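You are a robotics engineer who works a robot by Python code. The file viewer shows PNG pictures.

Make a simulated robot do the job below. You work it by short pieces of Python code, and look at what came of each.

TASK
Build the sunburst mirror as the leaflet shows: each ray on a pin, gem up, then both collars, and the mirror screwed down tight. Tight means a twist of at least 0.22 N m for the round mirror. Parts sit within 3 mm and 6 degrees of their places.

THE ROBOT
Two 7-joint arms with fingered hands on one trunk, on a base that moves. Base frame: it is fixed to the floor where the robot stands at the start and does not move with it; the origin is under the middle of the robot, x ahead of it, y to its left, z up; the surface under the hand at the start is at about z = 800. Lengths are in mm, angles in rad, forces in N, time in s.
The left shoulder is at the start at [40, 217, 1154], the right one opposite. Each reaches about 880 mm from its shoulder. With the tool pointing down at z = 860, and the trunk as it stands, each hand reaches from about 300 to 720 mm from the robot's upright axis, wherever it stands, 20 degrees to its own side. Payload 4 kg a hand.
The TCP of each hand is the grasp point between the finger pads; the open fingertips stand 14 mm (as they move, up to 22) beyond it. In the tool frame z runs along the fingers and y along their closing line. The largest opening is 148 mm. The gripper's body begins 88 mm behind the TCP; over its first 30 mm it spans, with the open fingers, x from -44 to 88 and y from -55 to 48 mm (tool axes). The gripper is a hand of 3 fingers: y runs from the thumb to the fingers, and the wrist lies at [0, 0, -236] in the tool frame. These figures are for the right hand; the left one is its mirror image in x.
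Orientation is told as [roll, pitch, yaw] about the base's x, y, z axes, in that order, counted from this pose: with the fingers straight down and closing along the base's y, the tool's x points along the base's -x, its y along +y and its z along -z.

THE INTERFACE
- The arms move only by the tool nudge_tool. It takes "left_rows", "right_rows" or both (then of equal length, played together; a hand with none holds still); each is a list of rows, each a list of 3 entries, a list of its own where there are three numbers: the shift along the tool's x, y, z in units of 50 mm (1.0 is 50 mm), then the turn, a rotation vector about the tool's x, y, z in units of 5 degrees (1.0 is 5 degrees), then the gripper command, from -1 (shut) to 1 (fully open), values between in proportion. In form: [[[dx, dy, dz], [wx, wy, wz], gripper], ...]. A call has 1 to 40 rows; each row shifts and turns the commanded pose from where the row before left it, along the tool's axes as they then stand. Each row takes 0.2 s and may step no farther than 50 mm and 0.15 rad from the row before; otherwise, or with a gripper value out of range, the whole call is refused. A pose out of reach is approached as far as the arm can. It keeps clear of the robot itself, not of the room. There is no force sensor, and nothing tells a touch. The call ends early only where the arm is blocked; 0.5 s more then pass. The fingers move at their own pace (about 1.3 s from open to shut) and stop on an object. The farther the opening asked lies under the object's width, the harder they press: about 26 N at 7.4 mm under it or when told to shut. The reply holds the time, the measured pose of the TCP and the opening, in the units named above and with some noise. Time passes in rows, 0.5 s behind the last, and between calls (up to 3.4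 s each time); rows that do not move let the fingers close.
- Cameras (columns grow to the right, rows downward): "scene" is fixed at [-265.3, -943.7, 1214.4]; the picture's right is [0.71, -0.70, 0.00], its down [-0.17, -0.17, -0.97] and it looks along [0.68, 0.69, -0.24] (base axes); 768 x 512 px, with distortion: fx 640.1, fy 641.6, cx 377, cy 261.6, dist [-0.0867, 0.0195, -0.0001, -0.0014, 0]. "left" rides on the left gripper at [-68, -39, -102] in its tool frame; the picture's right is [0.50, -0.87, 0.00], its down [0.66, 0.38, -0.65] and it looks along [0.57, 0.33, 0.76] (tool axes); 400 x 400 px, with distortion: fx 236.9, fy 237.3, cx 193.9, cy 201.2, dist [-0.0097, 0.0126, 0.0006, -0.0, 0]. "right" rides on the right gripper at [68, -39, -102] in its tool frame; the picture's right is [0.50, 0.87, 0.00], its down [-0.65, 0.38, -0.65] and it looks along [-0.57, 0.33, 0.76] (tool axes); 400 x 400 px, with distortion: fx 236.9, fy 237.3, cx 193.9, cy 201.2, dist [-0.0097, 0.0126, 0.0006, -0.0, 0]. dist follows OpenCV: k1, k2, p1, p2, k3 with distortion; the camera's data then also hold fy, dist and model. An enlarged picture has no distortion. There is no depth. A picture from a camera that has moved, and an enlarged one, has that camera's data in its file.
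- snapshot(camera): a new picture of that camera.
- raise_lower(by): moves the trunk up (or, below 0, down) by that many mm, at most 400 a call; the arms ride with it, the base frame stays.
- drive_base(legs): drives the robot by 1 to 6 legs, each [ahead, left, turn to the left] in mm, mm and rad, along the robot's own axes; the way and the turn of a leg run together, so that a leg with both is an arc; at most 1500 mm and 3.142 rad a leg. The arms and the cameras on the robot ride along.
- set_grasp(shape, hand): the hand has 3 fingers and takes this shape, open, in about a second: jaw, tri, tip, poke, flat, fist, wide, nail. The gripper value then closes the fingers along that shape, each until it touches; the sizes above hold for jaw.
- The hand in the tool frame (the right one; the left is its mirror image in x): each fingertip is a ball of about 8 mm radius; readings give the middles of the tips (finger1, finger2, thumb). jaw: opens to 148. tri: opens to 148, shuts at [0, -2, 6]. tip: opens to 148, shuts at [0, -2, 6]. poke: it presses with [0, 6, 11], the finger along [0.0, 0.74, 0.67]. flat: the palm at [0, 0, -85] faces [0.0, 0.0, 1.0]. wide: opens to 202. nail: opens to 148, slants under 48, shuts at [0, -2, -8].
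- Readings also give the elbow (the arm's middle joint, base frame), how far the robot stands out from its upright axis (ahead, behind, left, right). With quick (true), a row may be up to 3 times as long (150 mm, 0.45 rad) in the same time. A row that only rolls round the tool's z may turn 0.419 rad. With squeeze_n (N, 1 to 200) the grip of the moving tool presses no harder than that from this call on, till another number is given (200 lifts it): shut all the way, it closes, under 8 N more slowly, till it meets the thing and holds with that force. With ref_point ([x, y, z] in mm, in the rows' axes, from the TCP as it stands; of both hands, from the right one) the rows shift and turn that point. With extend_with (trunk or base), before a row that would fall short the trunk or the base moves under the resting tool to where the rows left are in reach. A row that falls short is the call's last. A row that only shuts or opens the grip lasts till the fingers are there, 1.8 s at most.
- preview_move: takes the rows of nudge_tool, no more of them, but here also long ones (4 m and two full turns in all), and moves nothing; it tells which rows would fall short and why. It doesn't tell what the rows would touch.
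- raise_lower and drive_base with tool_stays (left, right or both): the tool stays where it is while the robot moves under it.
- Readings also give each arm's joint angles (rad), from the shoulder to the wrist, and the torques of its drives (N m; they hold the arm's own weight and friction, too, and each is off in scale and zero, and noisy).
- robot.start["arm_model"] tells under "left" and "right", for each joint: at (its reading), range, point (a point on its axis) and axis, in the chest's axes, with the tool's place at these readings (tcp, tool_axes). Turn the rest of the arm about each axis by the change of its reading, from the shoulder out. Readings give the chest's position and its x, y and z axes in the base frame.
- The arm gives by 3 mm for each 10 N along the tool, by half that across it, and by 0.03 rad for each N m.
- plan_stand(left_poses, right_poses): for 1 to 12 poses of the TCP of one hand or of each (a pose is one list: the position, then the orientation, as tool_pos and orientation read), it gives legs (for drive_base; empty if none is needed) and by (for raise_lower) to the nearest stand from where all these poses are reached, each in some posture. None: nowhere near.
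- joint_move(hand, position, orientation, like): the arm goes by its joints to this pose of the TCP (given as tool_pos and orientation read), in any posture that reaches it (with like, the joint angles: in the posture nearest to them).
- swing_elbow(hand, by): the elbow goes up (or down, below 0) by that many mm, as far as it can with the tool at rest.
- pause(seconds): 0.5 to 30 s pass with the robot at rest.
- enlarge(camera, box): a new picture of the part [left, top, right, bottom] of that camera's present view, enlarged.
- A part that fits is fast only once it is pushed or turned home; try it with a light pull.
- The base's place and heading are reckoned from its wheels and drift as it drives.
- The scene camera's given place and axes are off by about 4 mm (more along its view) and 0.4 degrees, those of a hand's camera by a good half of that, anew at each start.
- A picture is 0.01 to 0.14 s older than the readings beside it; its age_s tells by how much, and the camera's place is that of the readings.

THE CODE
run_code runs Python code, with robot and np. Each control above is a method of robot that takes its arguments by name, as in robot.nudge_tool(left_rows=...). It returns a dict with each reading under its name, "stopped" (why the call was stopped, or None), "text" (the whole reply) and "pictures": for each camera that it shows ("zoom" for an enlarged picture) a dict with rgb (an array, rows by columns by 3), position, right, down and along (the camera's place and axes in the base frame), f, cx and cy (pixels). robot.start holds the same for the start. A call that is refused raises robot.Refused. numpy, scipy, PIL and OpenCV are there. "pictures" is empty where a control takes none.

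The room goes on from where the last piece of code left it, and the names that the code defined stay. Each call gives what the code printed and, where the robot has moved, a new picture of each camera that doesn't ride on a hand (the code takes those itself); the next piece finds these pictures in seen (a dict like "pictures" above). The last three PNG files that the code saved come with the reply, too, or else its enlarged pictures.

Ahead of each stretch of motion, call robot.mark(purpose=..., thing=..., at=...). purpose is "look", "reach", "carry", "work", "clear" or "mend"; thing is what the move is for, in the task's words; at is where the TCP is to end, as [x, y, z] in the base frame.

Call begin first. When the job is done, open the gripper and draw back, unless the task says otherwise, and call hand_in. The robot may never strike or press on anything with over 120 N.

Request:
begin()

```text
The code runs in /workdir/runs/start0.
clock: 0.0
left_tool_pos: [535.5, 94.2, 1074.0]
left_orientation: [-0.001, 0.001, -0.001]
left_width: 147.8
left_shape: jaw
left_fingertips: [[-71.0, 40.7, 5.6], [71.6, 41.2, 5.8], [0.4, -82.2, 6.1]]
left_joint angles: [1.948, 0.374, -1.679, 1.436, -1.904, 2.021, -1.187]
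left_joint torques: [16.34, -0.19, 3.08, -4.28, -0.12, 0.19, -0.21]
left_elbow: [366.0, 321.8, 1277.7]
right_tool_pos: [393.4, -223.2, 1087.9]
right_orientation: [0.0, 0.003, 0.001]
right_width: 148.1
right_shape: jaw
right_fingertips: [[71.0, 41.1, 5.8], [-70.7, 41.6, 5.7], [0.5, -82.1, 6.1]]
right_joint angles: [1.812, 0.831, -1.279, 2.066, -2.121, 2.426, 1.963]
right_joint torques: [13.24, -3.56, 4.75, -2.38, 0.05, -0.04, -0.07]
right_elbow: [295.6, -467.4, 1229.3]
trunk travel left (down, up): [-325.0, 181.0]
robot x, y, heading: [1.0, 0.4, 0.001]
stands out: [629.0, 276.0, 391.0, 539.0]
chest position: [5.1, -0.8, 1154.1]
chest axes: [[1.0, 0.0, -0.0046], [0.0, 1.0, 0.0007], [0.0046, -0.0007, 1.0]]
at 0 s; pictures: scene
```

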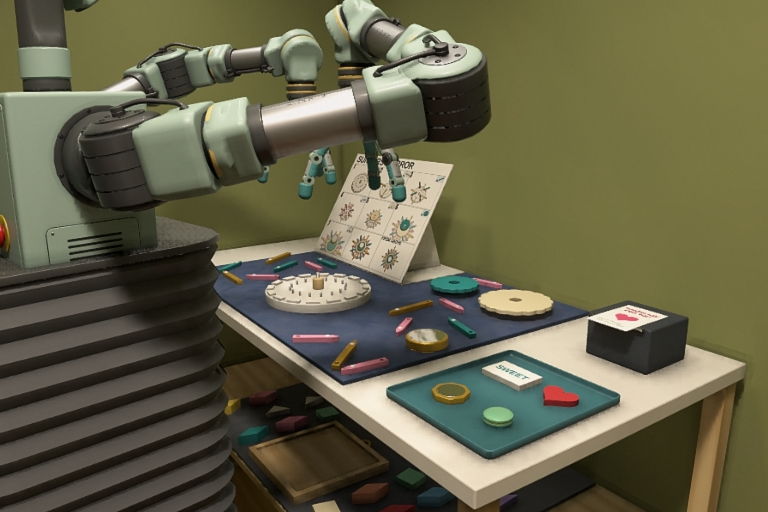

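```python
from PIL import Image
import json
def save(p,name):
    Image.fromarray(np.asarray(p['rgb']).astype(np.uint8)).save(name)
print(robot.start.keys())
r=robot.enlarge(camera='scene',box=[310,150,460,290]); z=r['pictures']['zoom']; save(z,'leaf.png'); print({k:v for k,v in z.items() if k!='rgb'}, z['rgb'].shape)
L=robot.snapshot(camera='left')['pictures']['left']; save(L,'l.png')
R=robot.snapshot(camera='right')['pictures']['right']; save(R,'r.png')
print({k:v for k,v in L.items() if k!='rgb'})
print({k:v for k,v in R.items() if k!='rgb'})
print(robot.start['arm_model'])
```

```text
dict_keys(['stopped', 'text', 'clock', 'left_tool_pos', 'left_orientation', 'left_width', 'left_shape', 'left_fingertips', 'left_joint angles', 'left_joint torques', 'left_elbow', 'right_tool_pos', 'right_orientation', 'right_width', 'right_shape', 'right_fingertips', 'right_joint angles', 'right_joint torques', 'right_elbow', 'trunk travel left (down, up)', 'robot x, y, heading', 'stands out', 'chest position', 'chest axes', 'pictures', 'arm_model'])
{'position': array([-265.3, -943.7, 1214.4]), 'right': array([ 0.7142, -0.7   ,  0.    ]), 'down': array([-0.1705, -0.174 , -0.9699]), 'along': array([ 0.6789,  0.6927, -0.2436]), 'f': 2337.5, 'cx': 354.2, 'cy': 408.4, 'age_s': 0.057} (512, 768, 3)
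{'position': array([ 600.9,   56.1, 1175.1]), 'right': array([-0.4982, -0.867 ,  0.002 ]), 'down': array([-0.6547,  0.3777,  0.6548]), 'along': array([-0.5686,  0.3248, -0.7558]), 'f': 236.9, 'cx': 193.9, 'cy': 201.2, 'fy': 237.3, 'dist': array([-0.0097,  0.0126,  0.0006, -0.    ,  0.    ]), 'model': 'radial', 'age_s': 0.038}
{'position': array([ 326.6, -261.9, 1189.4]), 'right': array([-0.5   ,  0.866 ,  0.0011]), 'down': array([0.6552, 0.3774, 0.6545]), 'along': array([ 0.5663,  0.328 , -0.7561]), 'f': 236.9, 'cx': 193.9, 'cy': 201.2, 'fy': 237.3, 'dist': array([-0.0097,  0.0126,  0.0006, -0.    ,  0.    ]), 'model': 'radial', 'age_s': 0.032}
{'left': {'at': [1.94726, 0.37333, -1.67918, 1.43571, -1.90398, 2.02074, -1.18717], 'range': [[-1.15192, 2.96706], [-0.40143, 2.56563], [-2.56563, 2.56563], [0.03491, 2.51327], [-2.86234, 2.86234], [-2.86234, 2.86234], [-3.00197, 3.00197]], 'point': [[34.6, 147.2, 0.9], [34.6, 217.4, 0.8], [129.4, 257.4, 38.7], [361.7, 322.9, 128.3], [429.4, 260.3, 145.7], [521.9, 96.4, 161.1], [522.4, 96.3, 106.1]], 'axis': [[0.0, -1.0, 0.0007], [-0.3719, 0.0007, 0.9283], [-0.8643, -0.3649, -0.346], [0.3331, 0.1, -0.9376], [-0.4898, 0.868, -0.0814], [0.32, 0.8038, 0.5015], [-0.0083, 0.0017, 1.0]], 'slides': [False, False, False, False, False, False, False], 'tcp': [523.9, 96.0, -74.6], 'tool_axes': [[-1.0, -0.0001, -0.0083], [0.0, 1.0, -0.0016], [0.0083, -0.0017, -1.0]]}, 'right': {'at': [1.812, 0.83043, -1.27985, 2.06717, -2.11988, 2.42618, 1.96437], 'range': [[-1.15192, 2.96706], [-0.40143, 2.56563], [-2.56563, 2.56563], [0.03491, 2.51327], [-2.86234, 2.86234], [-2.86234, 2.86234], [-3.00197, 3.00197]], 'point': [[34.6, -145.6, 1.1], [34.6, -215.7, 1.1], [106.3, -296.6, 19.2], [292.1, -465.9, 74.8], [338.7, -394.3, 113.8], [382.2, -220.6, 173.7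], [382.6, -220.6, 118.7]], 'axis': [[0.0, -1.0, 0.0007], [0.2434, -0.0007, -0.9699], [0.6543, -0.7381, 0.1647], [-0.4385, -0.1928, 0.8778], [0.2303, 0.92, 0.3171], [-0.3283, 0.7993, -0.5033], [0.008, -0.0006, -1.0]], 'slides': [False, False, False, False, False, False, False], 'tcp': [384.1, -220.7, -62.0], 'tool_axes': [[-1.0, -0.0004, -0.008], [-0.0004, 1.0, -0.0006], [0.008, -0.0006, -1.0]]}}
at 0 s; pictures: leaf.png, l.png, r.png
```

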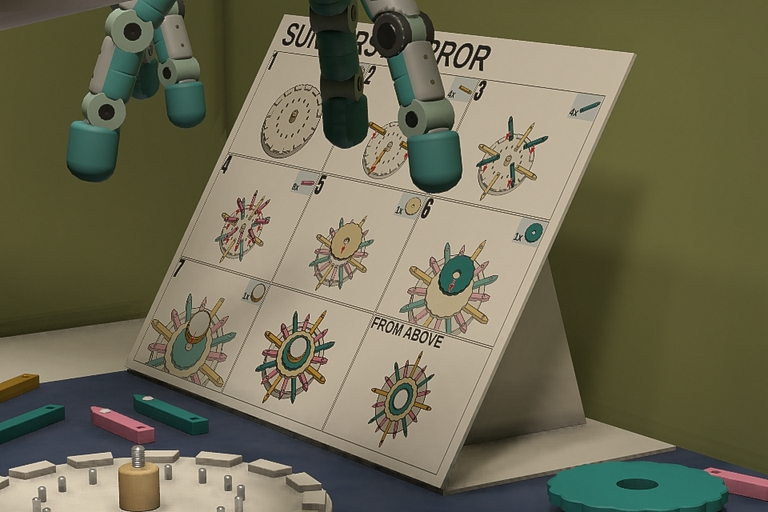

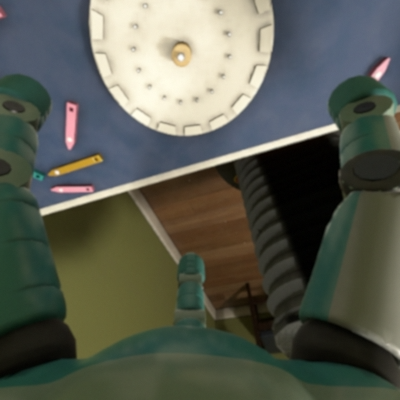

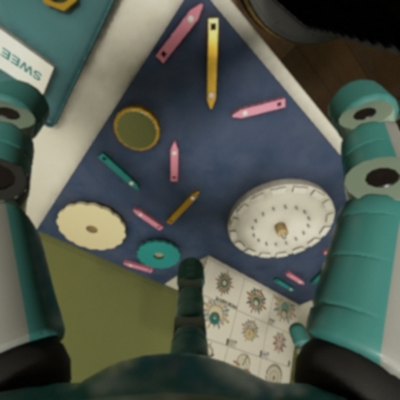

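```python
def zoom(cam,box,name=None):
    z=robot.enlarge(camera=cam,box=[int(b) for b in box])['pictures']['zoom']
    if name: save(z,name)
    return z
z1=zoom('scene',[345,160,450,215],'a.png')
z2=zoom('scene',[325,190,440,250],'b.png')
z3=zoom('scene',[315,220,425,285],'c.png')
print(z1['f'],z2['f'],z3['f'])
```

```text
4667.4 4267.1 4467.0
at 0 s; pictures: a.png, b.png, c.png
```

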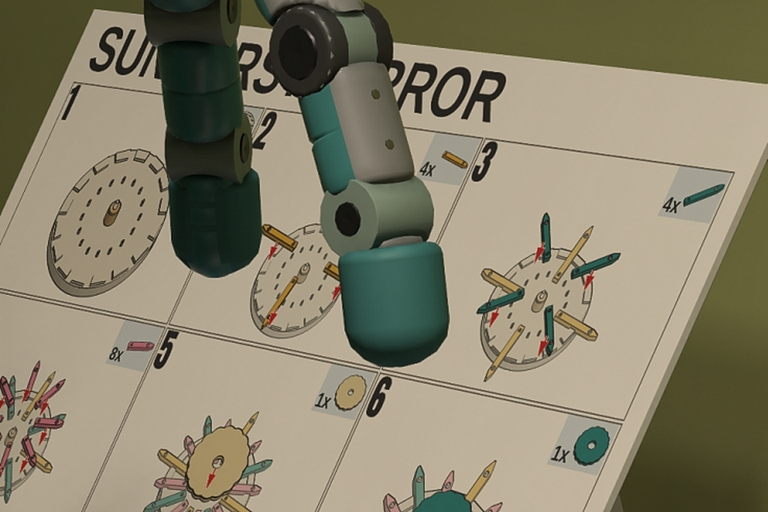

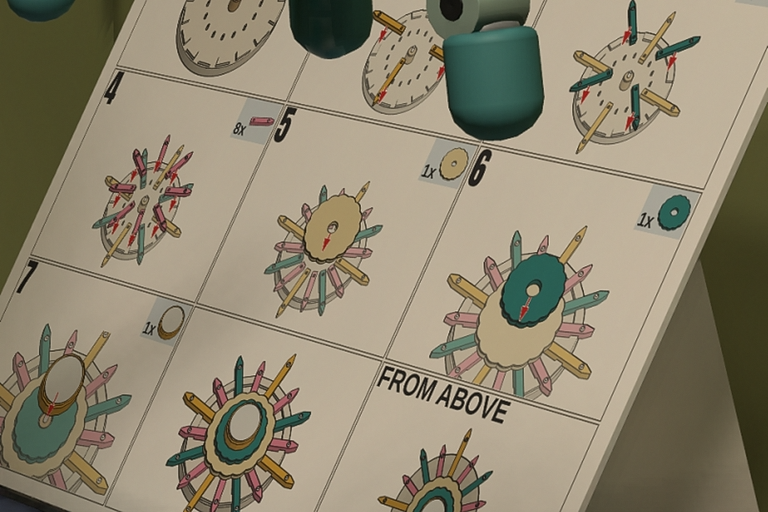

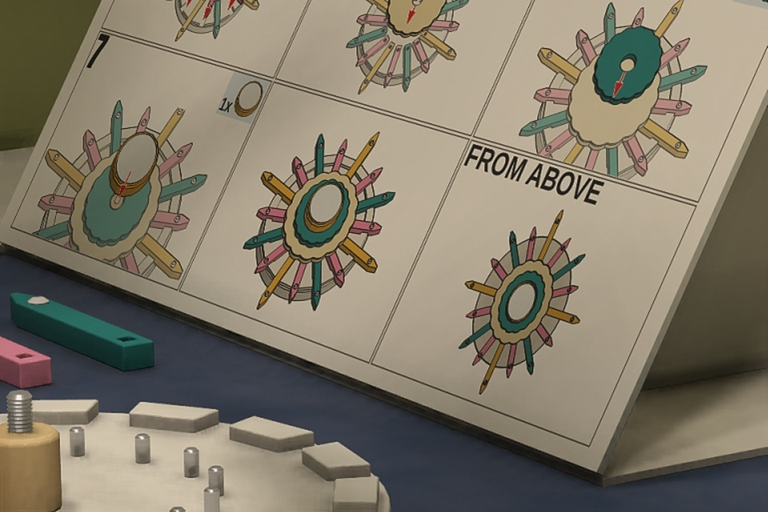

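```python
z1=zoom('scene',[255,250,383,335],'a.png')
z2=zoom('scene',[205,235,345,305],'b.png')
z3=zoom('scene',[280,300,420,390],'c.png')
```

```text
at 0 s; pictures: a.png, b.png, c.png
```

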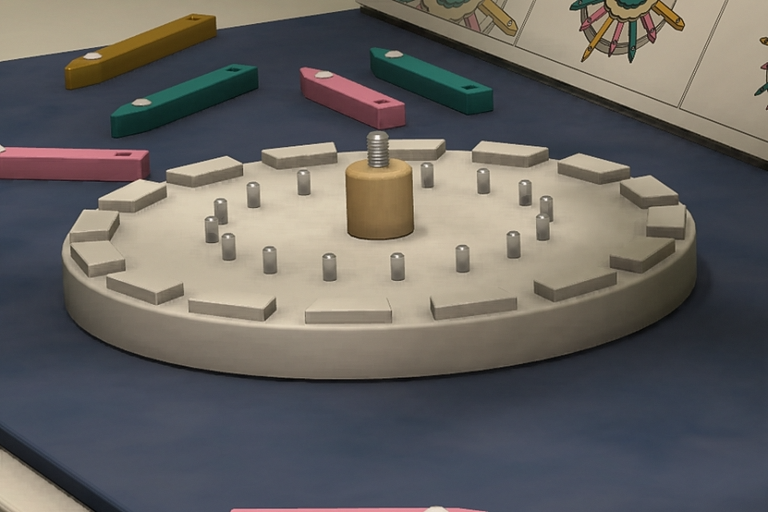

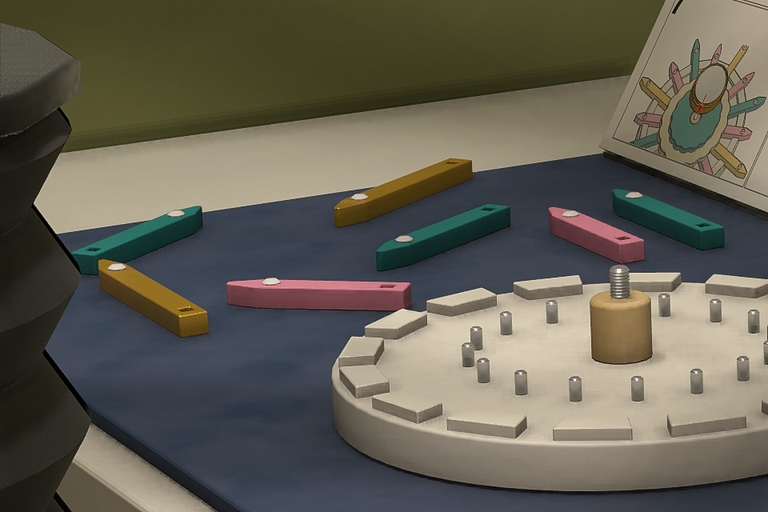

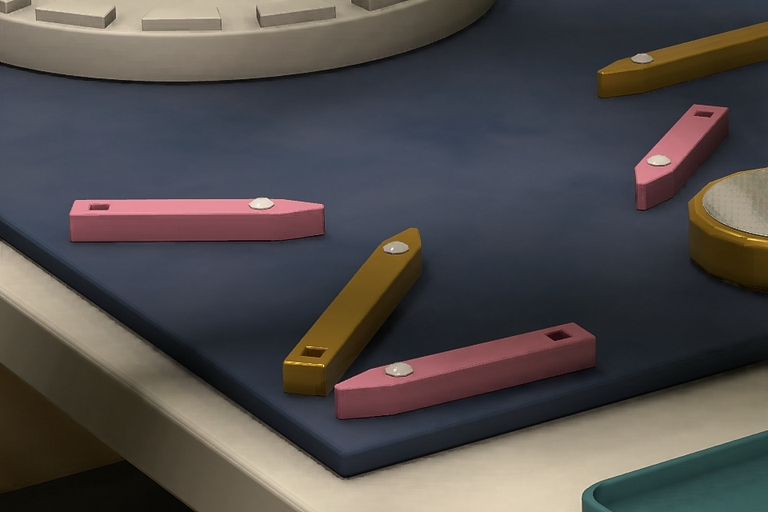

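```python
z4=zoom('scene',[380,280,500,360],'a.png')
z5=zoom('scene',[425,260,565,330],'b.png')
z6=zoom('scene',[380,340,630,470],'c.png')
```

```text
at 0 s; pictures: a.png, b.png, c.png
```

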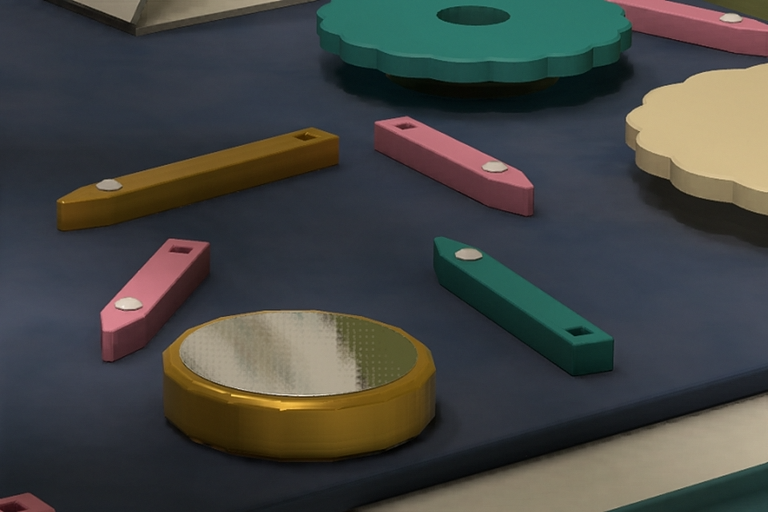

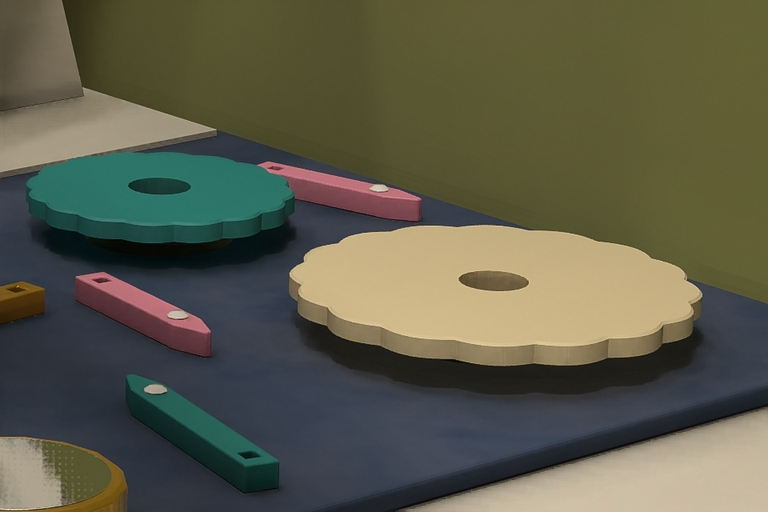

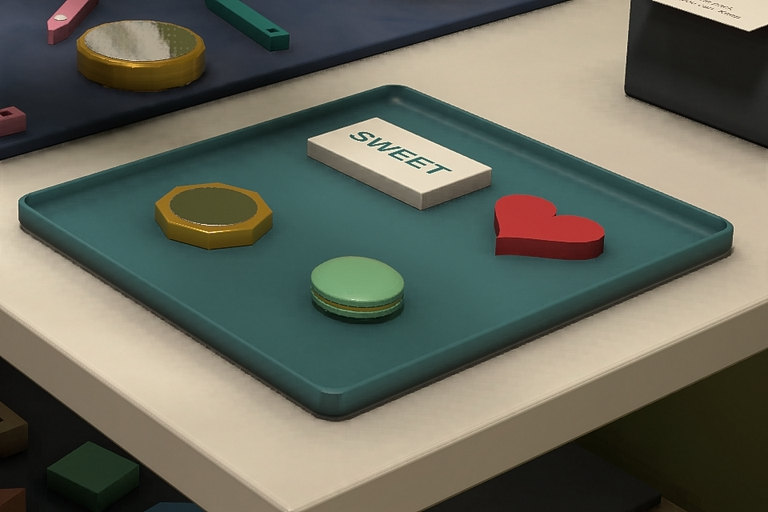

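```python
zl1=zoom('left',[80,0,290,150],'a.png')
zl2=zoom('left',[0,80,130,210],'b.png')
zr1=zoom('right',[40,0,340,300],'c.png')
for z in (zl1,zl2,zr1): print({k:v for k,v in z.items() if k!='rgb'}, z['rgb'].shape)
```

```text
{'position': array([ 600.9,   56.1, 1175.1]), 'right': array([-0.4982, -0.867 ,  0.002 ]), 'down': array([-0.6547,  0.3777,  0.6548]), 'along': array([-0.5686,  0.3248, -0.7558]), 'f': 450.4, 'cx': 216.8, 'cy': 396.0, 'age_s': 0.038} (400, 400, 3)
{'position': array([ 600.9,   56.1, 1175.1]), 'right': array([-0.4982, -0.867 ,  0.002 ]), 'down': array([-0.6547,  0.3777,  0.6548]), 'along': array([-0.5686,  0.3248, -0.7558]), 'f': 728.5, 'cx': 596.5, 'cy': 373.0, 'age_s': 0.038} (400, 400, 3)
{'position': array([ 326.6, -261.9, 1189.4]), 'right': array([-0.5   ,  0.866 ,  0.0011]), 'down': array([0.6552, 0.3774, 0.6545]), 'along': array([ 0.5663,  0.328 , -0.7561]), 'f': 315.2, 'cx': 205.1, 'cy': 268.2, 'age_s': 0.032} (400, 400, 3)
at 0 s; pictures: a.png, b.png, c.png
```

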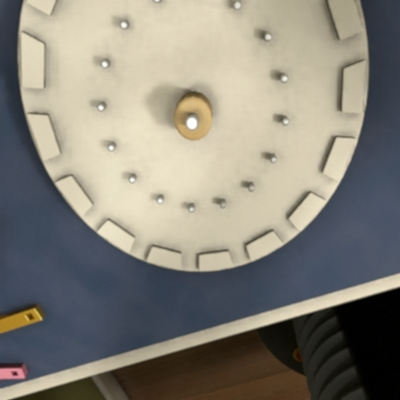

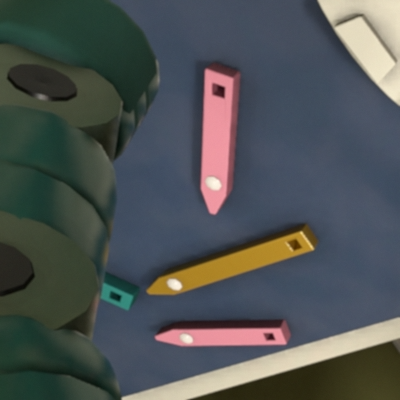

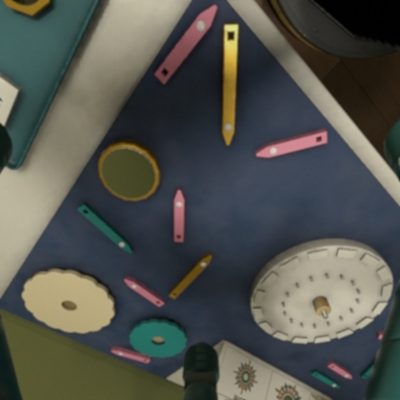

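```python
import cv2
from scipy.spatial.transform import Rotation as Rot
from scipy.optimize import least_squares
def camR(p):
    M=np.array([p['right'],p['down'],p['along']],float)
    U,_,Vt=np.linalg.svd(M); return U@Vt
def ray(p,uv):
    uv=np.array(uv,float)
    if 'dist' in p:
        K=np.array([[p['f'],0,p['cx']],[0,p.get('fy',p['f']),p['cy']],[0,0,1.]])
        n=cv2.undistortPoints(uv.reshape(-1,1,2),K,np.array(p['dist'],float)).reshape(2)
    else: n=np.array([(uv[0]-p['cx'])/p['f'],(uv[1]-p['cy'])/p['f']])
    d=camR(p).T@np.array([n[0],n[1],1.]); return np.array(p['position'],float),d/np.linalg.norm(d)
def onz(p,uv,z):
    o,d=ray(p,uv); return o+d*(z-o[2])/d[2]
def proj(p,X):
    X=np.atleast_2d(np.array(X,float)); c=(X-np.array(p['position']))@camR(p).T
    x=c[:,0]/c[:,2]; y=c[:,1]/c[:,2]
    if 'dist' in p:
        k1,k2,p1,p2,k3=p['dist']; r2=x*x+y*y; g=1+k1*r2+k2*r2*r2+k3*r2**3
        x,y=x*g+2*p1*x*y+p2*(r2+2*x*x), y*g+p1*(r2+2*y*y)+2*p2*x*y
    return np.stack([p['f']*x+p['cx'],p.get('fy',p['f'])*y+p['cy']],1)
def tri(obs):
    A=np.zeros((3,3));b=np.zeros(3);rs=[]
    for p,uv in obs:
        o,d=ray(p,uv);M=np.eye(3)-np.outer(d,d);A+=M;b+=M@o;rs.append((o,M))
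    X=np.linalg.solve(A,b); return X,[round(float(np.linalg.norm(M@(X-o))),2) for o,M in rs]
def ortho(p,z,x0,x1,y0,y1,s):
    # picture: up = +x, left = +y
    H=int((x1-x0)*s);W=int((y1-y0)*s)
    xs=x1-(np.arange(H)+.5)/s; ys=y1-(np.arange(W)+.5)/s
    XX,YY=np.meshgrid(xs,ys,indexing='ij')
    uv=proj(p,np.stack([XX.ravel(),YY.ravel(),np.full(XX.size,z)],1)).reshape(H,W,2).astype(np.float32)
    return cv2.remap(np.asarray(p['rgb']).astype(np.uint8),uv[...,0],uv[...,1],cv2.INTER_CUBIC)
def up(p,name,k=2):
    im=Image.fromarray(np.asarray(p['rgb']).astype(np.uint8)); im.resize((im.width*k,im.height*k),Image.LANCZOS).save(name)
S_base=zoom('scene',[255,250,383,335])
Lb=zoom('left',[125,0,235,110]); up(Lb,'a.png')
Rb=zoom('right',[225,160,345,280]); up(Rb,'b.png')
up(S_base,'c.png',2)
```

```text
at 0 s; pictures: a.png, b.png, c.png
```

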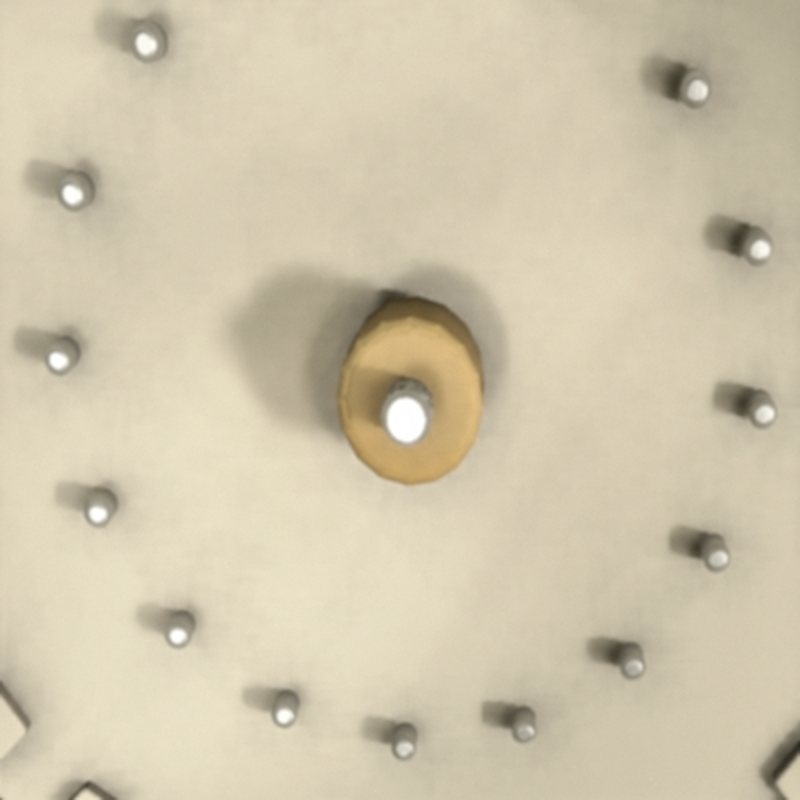

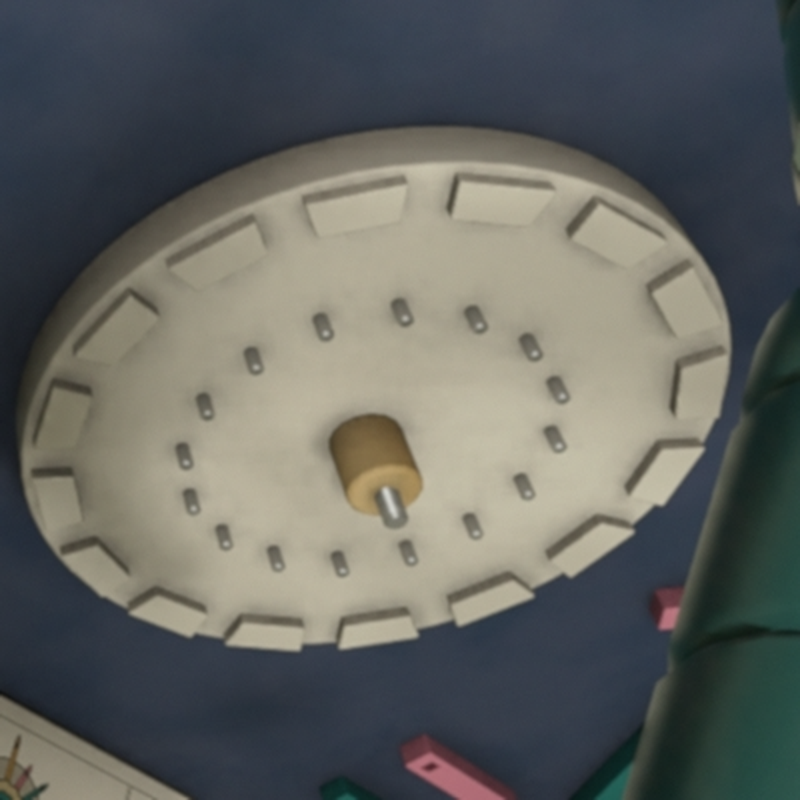

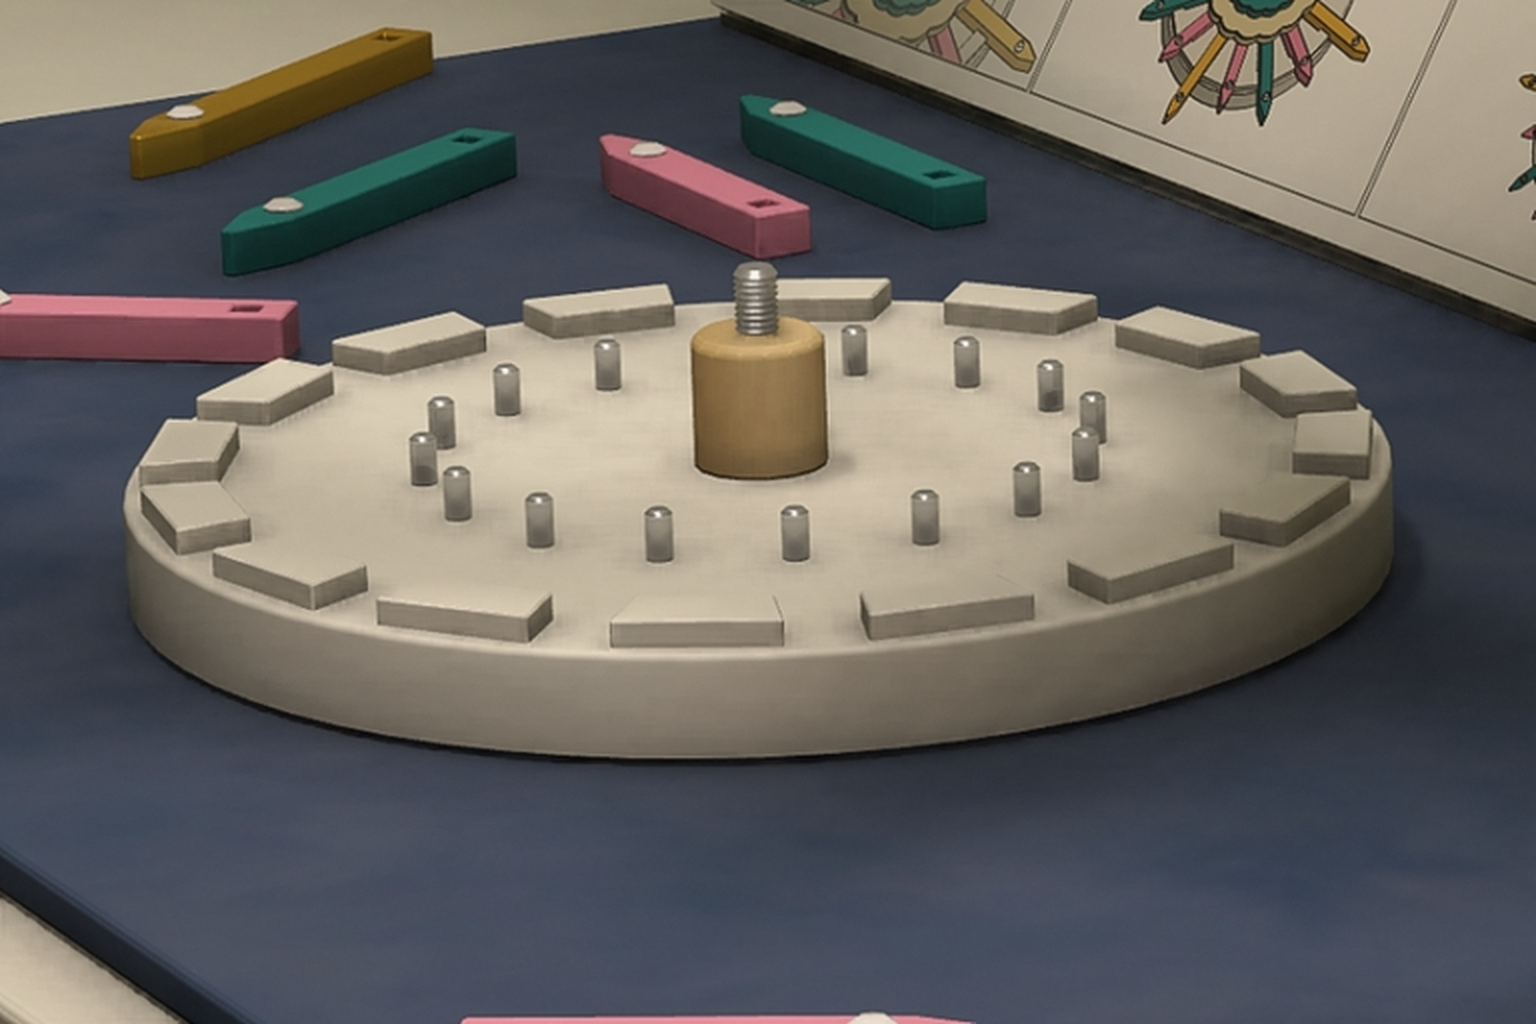

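```python
def h(u,v,k=2): return ((u+.5)/k-.5,(v+.5)/k-.5)
print(tri([(Lb,h(406,418)),(Rb,h(395,519)),(S_base,h(756,267))]))
print(tri([(Lb,h(406,418)),(Rb,h(395,519))]))
print(tri([(Lb,h(406,418)),(S_base,h(756,267))]))
print(tri([(Rb,h(395,519)),(S_base,h(756,267))]))
S=robot.snapshot(camera='scene')['pictures']['scene']
o1=ortho(R,812,280,860,-420,420,1.3); o2=ortho(L,812,280,860,-420,420,1.3); o3=ortho(S,812,280,860,-420,420,1.3)
for o,n in zip((o1,o2,o3),'abc'): Image.fromarray(o).save(n+'.png')
```

```text
(array([565.12813664,  93.09722166, 861.66298783]), [3.81, 2.97, 6.42])
(array([562.71194063,  94.40901905, 864.59804579]), [0.61, 0.61])
(array([565.52230707,  91.95388159, 860.32431217]), [5.03, 5.03])
(array([570.1960959 ,  96.79118242, 858.47800553]), [4.44, 4.44])
at 0 s; pictures: a.png, b.png, c.png
```

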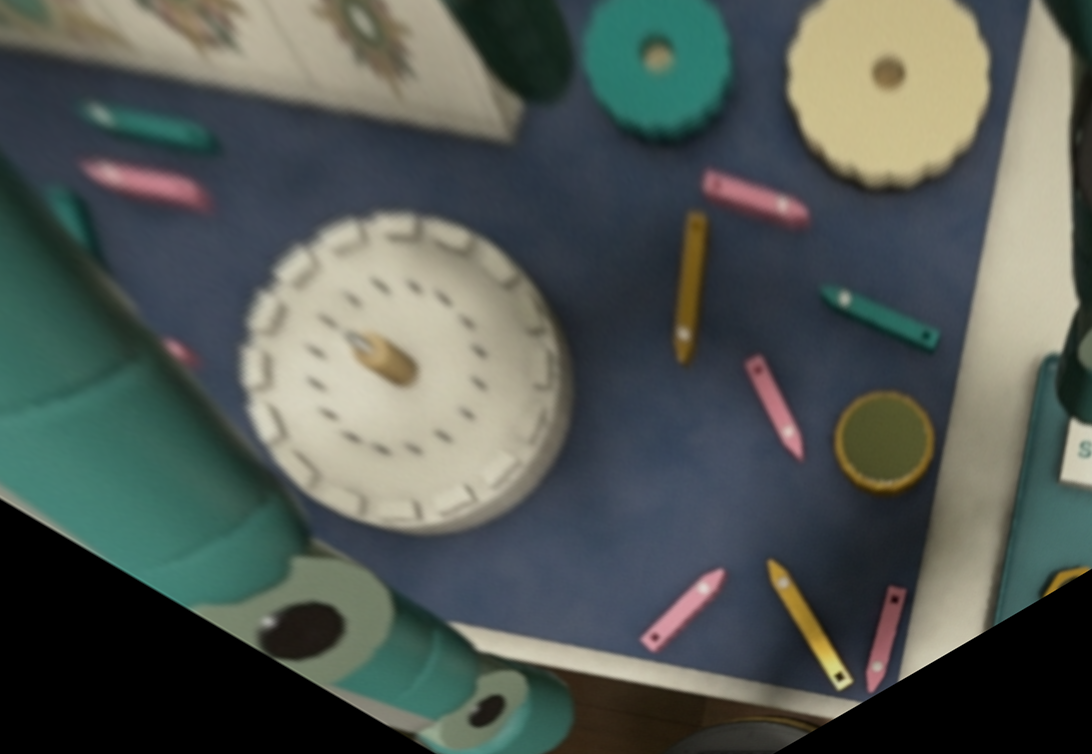

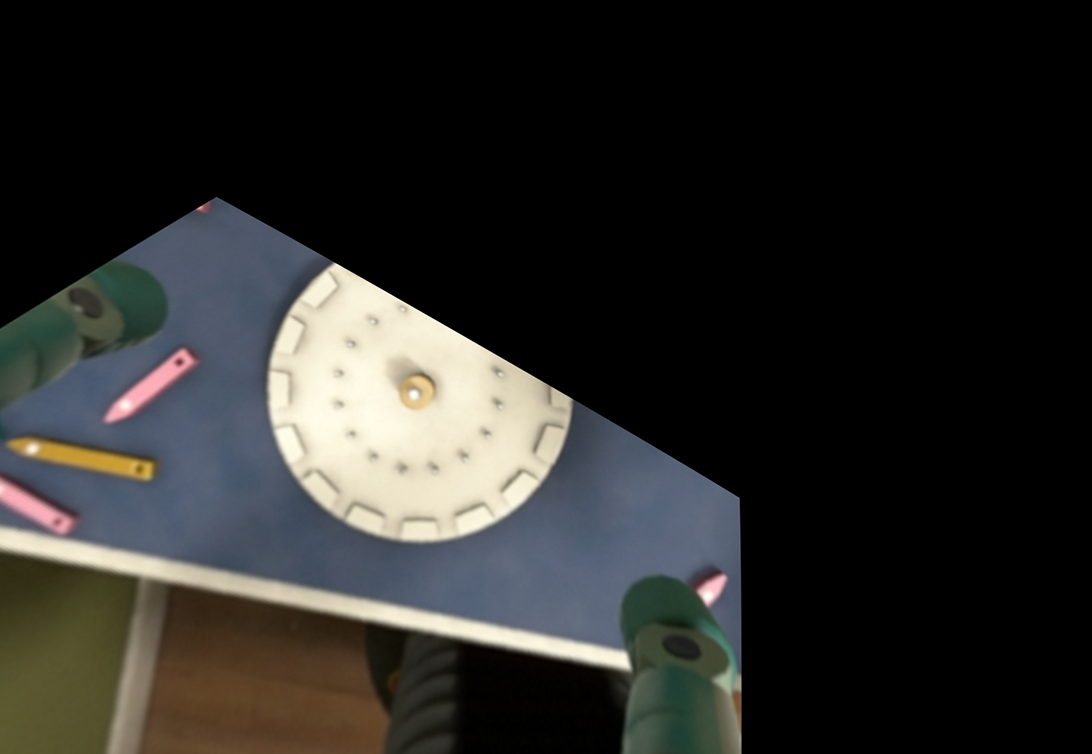

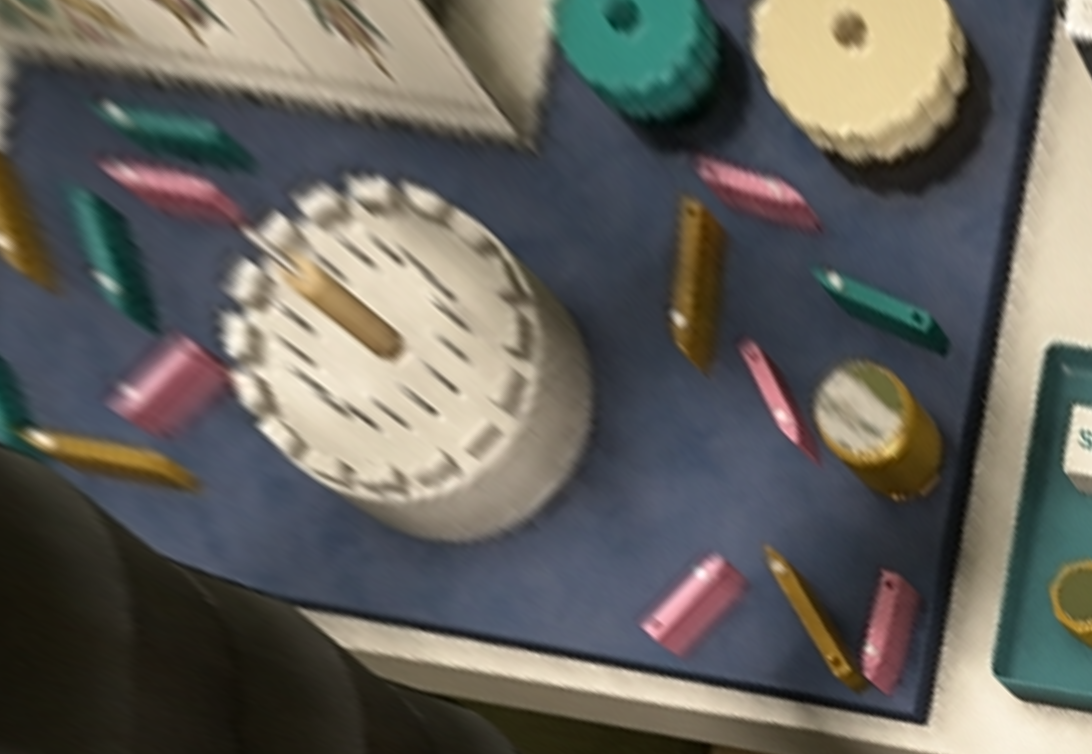

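```python
a=zoom('left',[180,110,340,330]); up(a,'a.png'); Lbody=a
b=zoom('right',[200,0,400,130]); up(b,'b.png'); Rbody=b
c=zoom('scene',[0,200,470,512],'c.png'); Sbody=c
```

```text
at 0 s; pictures: a.png, b.png, c.png
```

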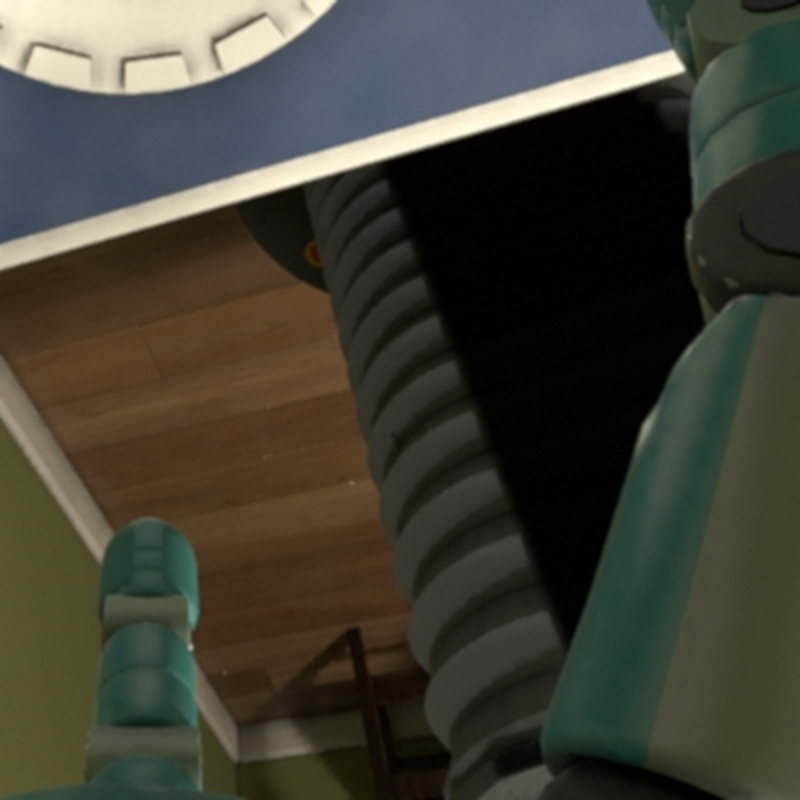

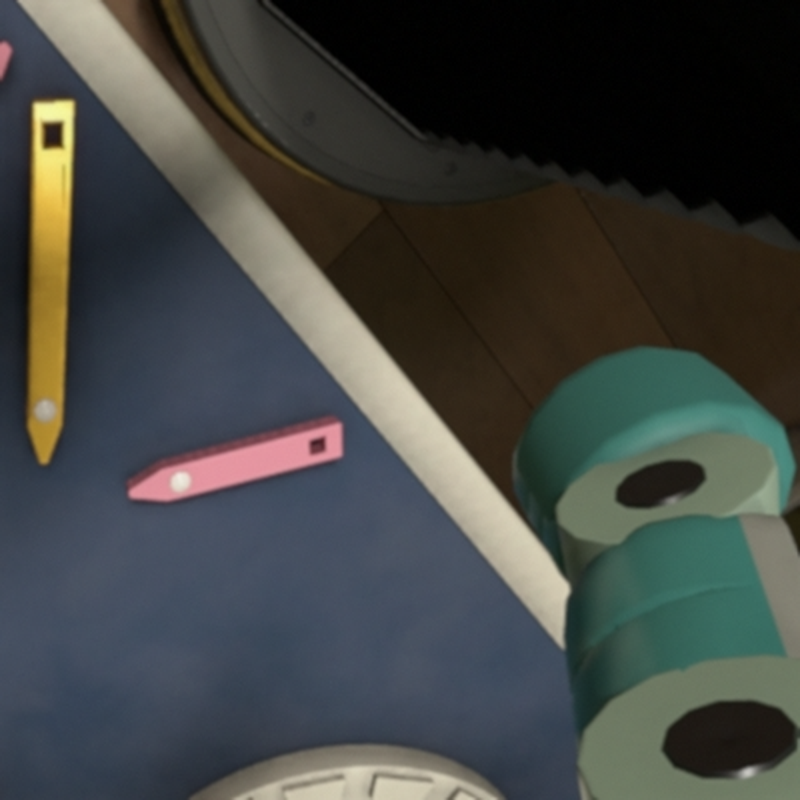

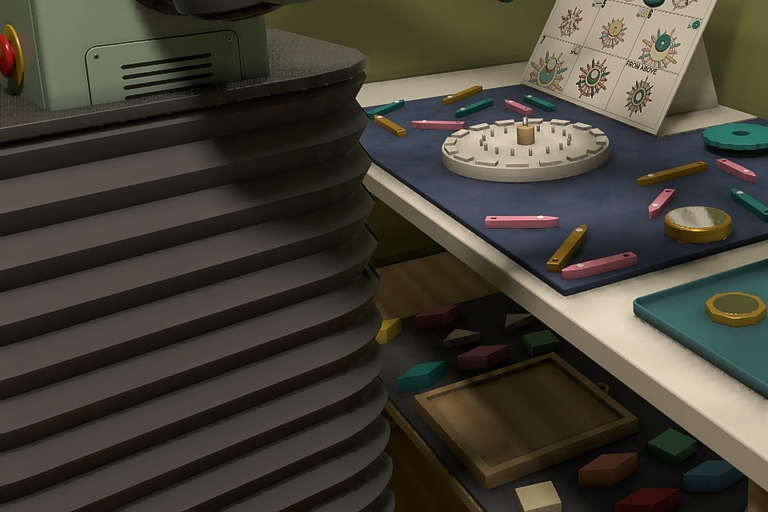

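```python
np.set_printoptions(precision=2,suppress=True,linewidth=160)
for uv in [(366,62),(375,243),(382,320),(394,480)]:
    o,d=ray(Sbody,uv); print('scene sil',[ (o+d*(y-o[1])/d[1]).round(0) for y in (-250,-200,-150)])
for uv in [(425,135),(560,170),(690,205),(760,215)]:
    o,d=ray(Rbody,h(*uv)); print('R bellows',[ onz(Rbody,h(*uv),z).round(0) for z in (250,400,600)])
for uv in [(265,3),(425,135)]:
    print('R bellows bottom',[ onz(Rbody,h(*uv),z).round(0) for z in (200,250,300,350)])
for uv in [(160,10),(240,135),(330,185),(450,203)]:
    print('R base',[ (onz(Rbody,h(*uv),z).round(0), round(np.hypot(*onz(Rbody,h(*uv),z)[:2]))) for z in (100,200,300)])
for uv in [(390,180),(470,400),(560,630)]:
    o,d=ray(Lbody,h(*uv)); print('L bellows corner',[ (o+d*(x-o[0])/d[0]).round(0) for x in (120,150,180,210)])
for uv in [(305,190),(370,450),(425,700)]:
    o,d=ray(Lbody,h(*uv)); print('L bellows sil',[ (o+d*(x-o[0])/d[0]).round(0) for x in (90,120,150,180)])
print('table edge',onz(Lbody,h(0,270),800),onz(Lbody,h(685,73),800),onz(Rbody,h(100,0),800),onz(Rbody,h(570,585),800))
print('shelf edge',[ (onz(Sbody,(388,405),z).round(0),onz(Sbody,(478,510),z).round(0)) for z in (300,400,500,600)])
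pp=lambda x,y,z=815,yaw=0:[x,y,z,0,0,yaw]
for lp,rp in [([pp(760,305),pp(563,94),pp(470,400),pp(690,420)],[pp(563,94),pp(370,-262),pp(390,-105),pp(795,-255),pp(810,-80)]),([pp(563,94)],[pp(880,-100),pp(563,94)])]:
    try:
        r=robot.plan_stand(left_poses=lp,right_poses=rp); print(r['text'] if isinstance(r,dict) else r)
    except Exception as e: print(e)
```

```text
scene sil [array([ 137., -250., 1050.]), array([ 166., -200., 1039.]), array([ 195., -150., 1027.])]
scene sil [array([ 135., -250.,  899.]), array([ 164., -200.,  876.]), array([ 192., -150.,  854.])]
scene sil [array([ 137., -250.,  829.]), array([ 166., -200.,  802.]), array([ 195., -150.,  774.])]
scene sil [array([ 139., -250.,  676.]), array([ 168., -200.,  637.]), array([ 197., -150.,  598.])]
R bellows [array([210.,  87., 250.]), array([229.,  31., 400.]), array([253., -43., 600.])]
R bellows [array([171., 200., 250.]), array([196., 126., 400.]), array([229.,  28., 600.])]
R bellows [array([133., 314., 250.]), array([164., 222., 400.]), array([205., 100., 600.])]
R bellows [array([108., 372., 250.]), array([143., 270., 400.]), array([190., 136., 600.])]
R bellows bottom [array([207., -68., 200.]), array([213., -77., 250.]), array([219., -87., 300.]), array([225., -97., 350.])]
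R bellows bottom [array([204., 105., 200.]), array([210.,  87., 250.]), array([216.,  68., 300.]), array([222.,  50., 350.])]
R base [(array([ 244., -124.,  100.]), 274), (array([ 252., -136.,  200.]), 286), (array([ 259., -149.,  300.]), 299)]
R base [(array([277.,  -6., 100.]), 277), (array([282., -30., 200.]), 283), (array([286., -53., 300.]), 291)]
R base [(array([264.,  94., 100.]), 280), (array([270.,  61., 200.]), 277), (array([276.,  28., 300.]), 277)]
R base [(array([217., 204., 100.]), 298), (array([227., 161., 200.]), 278), (array([237., 119., 300.]), 265)]
L bellows corner [array([120.,  77., 460.]), array([150.,  76., 505.]), array([180.,  75., 549.]), array([210.,  73., 594.])]
L bellows corner [array([120.,  81., 752.]), array([150.,  80., 778.]), array([180.,  78., 805.]), array([210.,  77., 831.])]
L bellows corner [array([120.,  81., 927.]), array([150.,  79., 943.]), array([180.,  78., 958.]), array([210.,  76., 974.])]
L bellows sil [array([ 90., 165., 364.]), array([120., 159., 412.]), array([150., 152., 460.]), array([180., 146., 507.])]
L bellows sil [array([ 90., 164., 739.]), array([120., 158., 764.]), array([150., 151., 790.]), array([180., 145., 815.])]
L bellows sil [array([ 90., 168., 932.]), array([120., 161., 947.]), array([150., 155., 961.]), array([180., 148., 975.])]
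table edge [400.76 269.85 800.  ] [334.79 -69.12 800.  ] [ 304.47 -229.92  800.  ] [360.44  61.82 800.  ]
shelf edge [(array([527., 421., 300.]), array([468.,  90., 300.])), (array([440., 272., 400.]), array([387., -23., 400.])), (array([354., 123., 500.]), array([ 307., -136.,  500.])), (array([267., -27., 600.]), array([ 227., -249.,  600.]))]
legs: None
by: None
legs: None
by: None
at 0 s; pictures: scene
```

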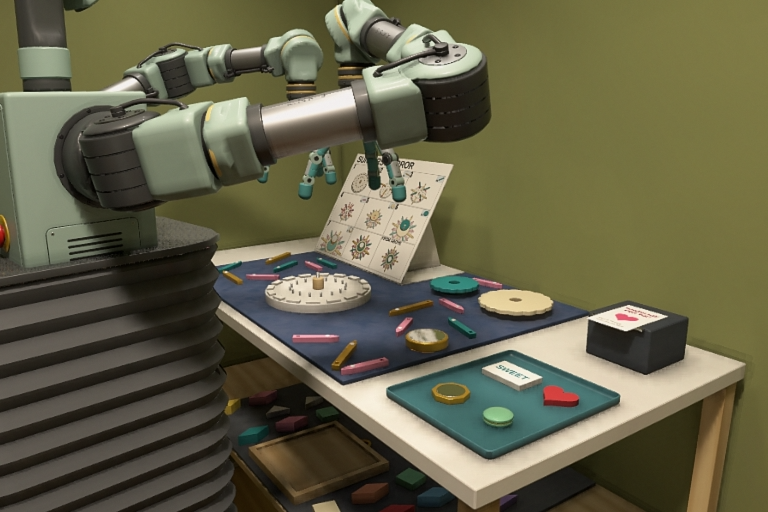

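```python
a=zoom('scene',[290,135,418,220],'a.png'); Sfing=a
print(proj(a,[[393.4-71,-223.2+41,1087.9-6],[393.4+71,-223.2+41,1087.9-6],[393.4,-223.2-82,1087.9-6],[535.5+71,94.2+41,1068],[535.5-71,94.2+41,1068],[535.5,94.2-82,1068]]))
b=zoom('right',[150,0,260,110]); up(b,'b.png'); Rz1=b
c=zoom('left',[30,95,120,200]); up(c,'c.png'); Lz1=c
```

```text
[[  69.97  343.32]
 [ 478.64  293.56]
 [ 619.17  365.19]
 [ 153.11  218.31]
 [-177.91  249.95]
 [ 222.47  263.41]]
at 0 s; pictures: a.png, b.png, c.png
```

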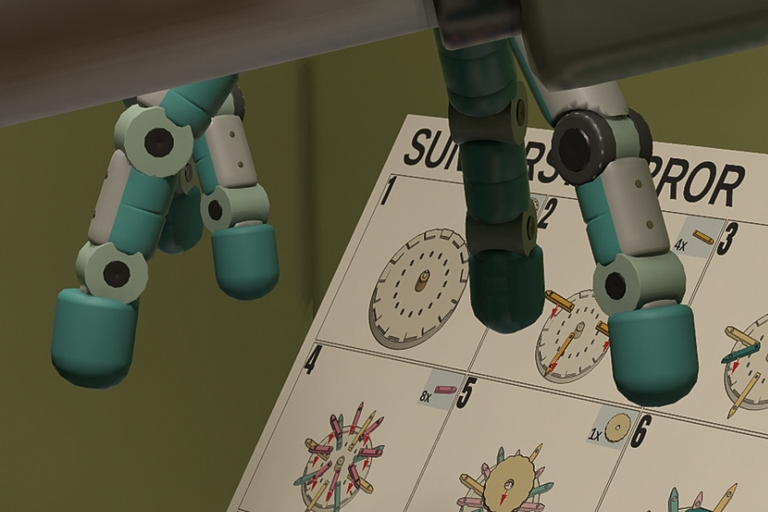

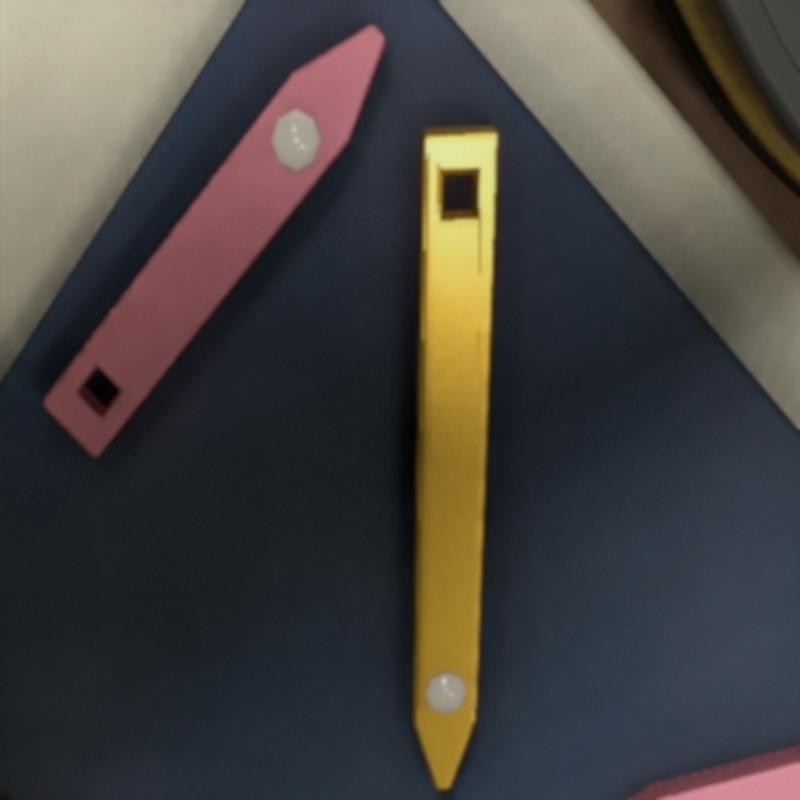

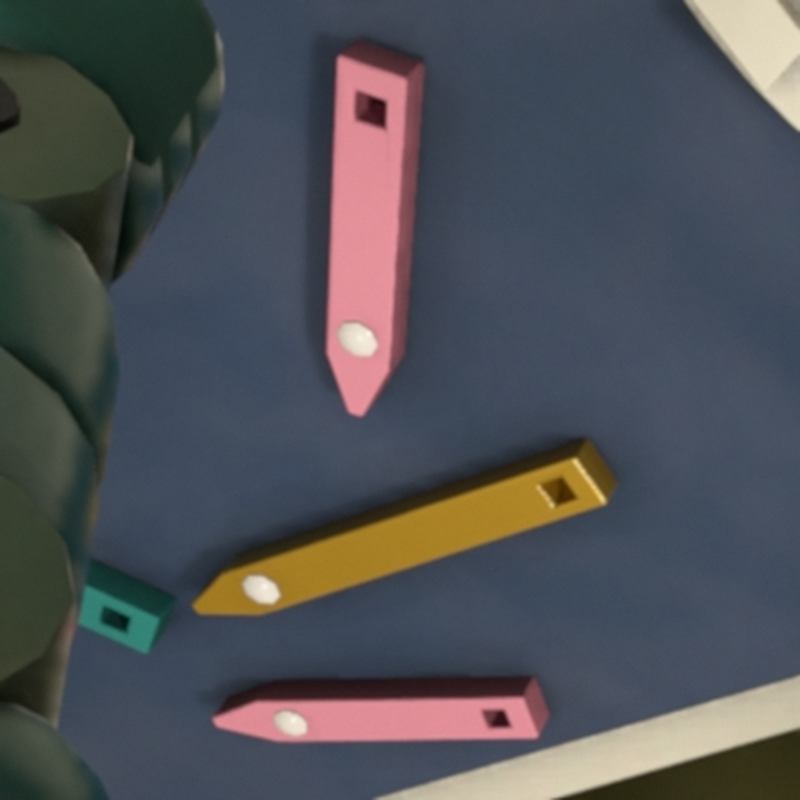

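```python
Rz2=zoom('right',[90,95,210,215]); up(Rz2,'a.png')
Rz3=zoom('right',[50,165,205,300]); up(Rz3,'b.png')
Rz4=zoom('right',[260,235,340,315]); up(Rz4,'c.png')
```

```text
at 0 s; pictures: a.png, b.png, c.png
```

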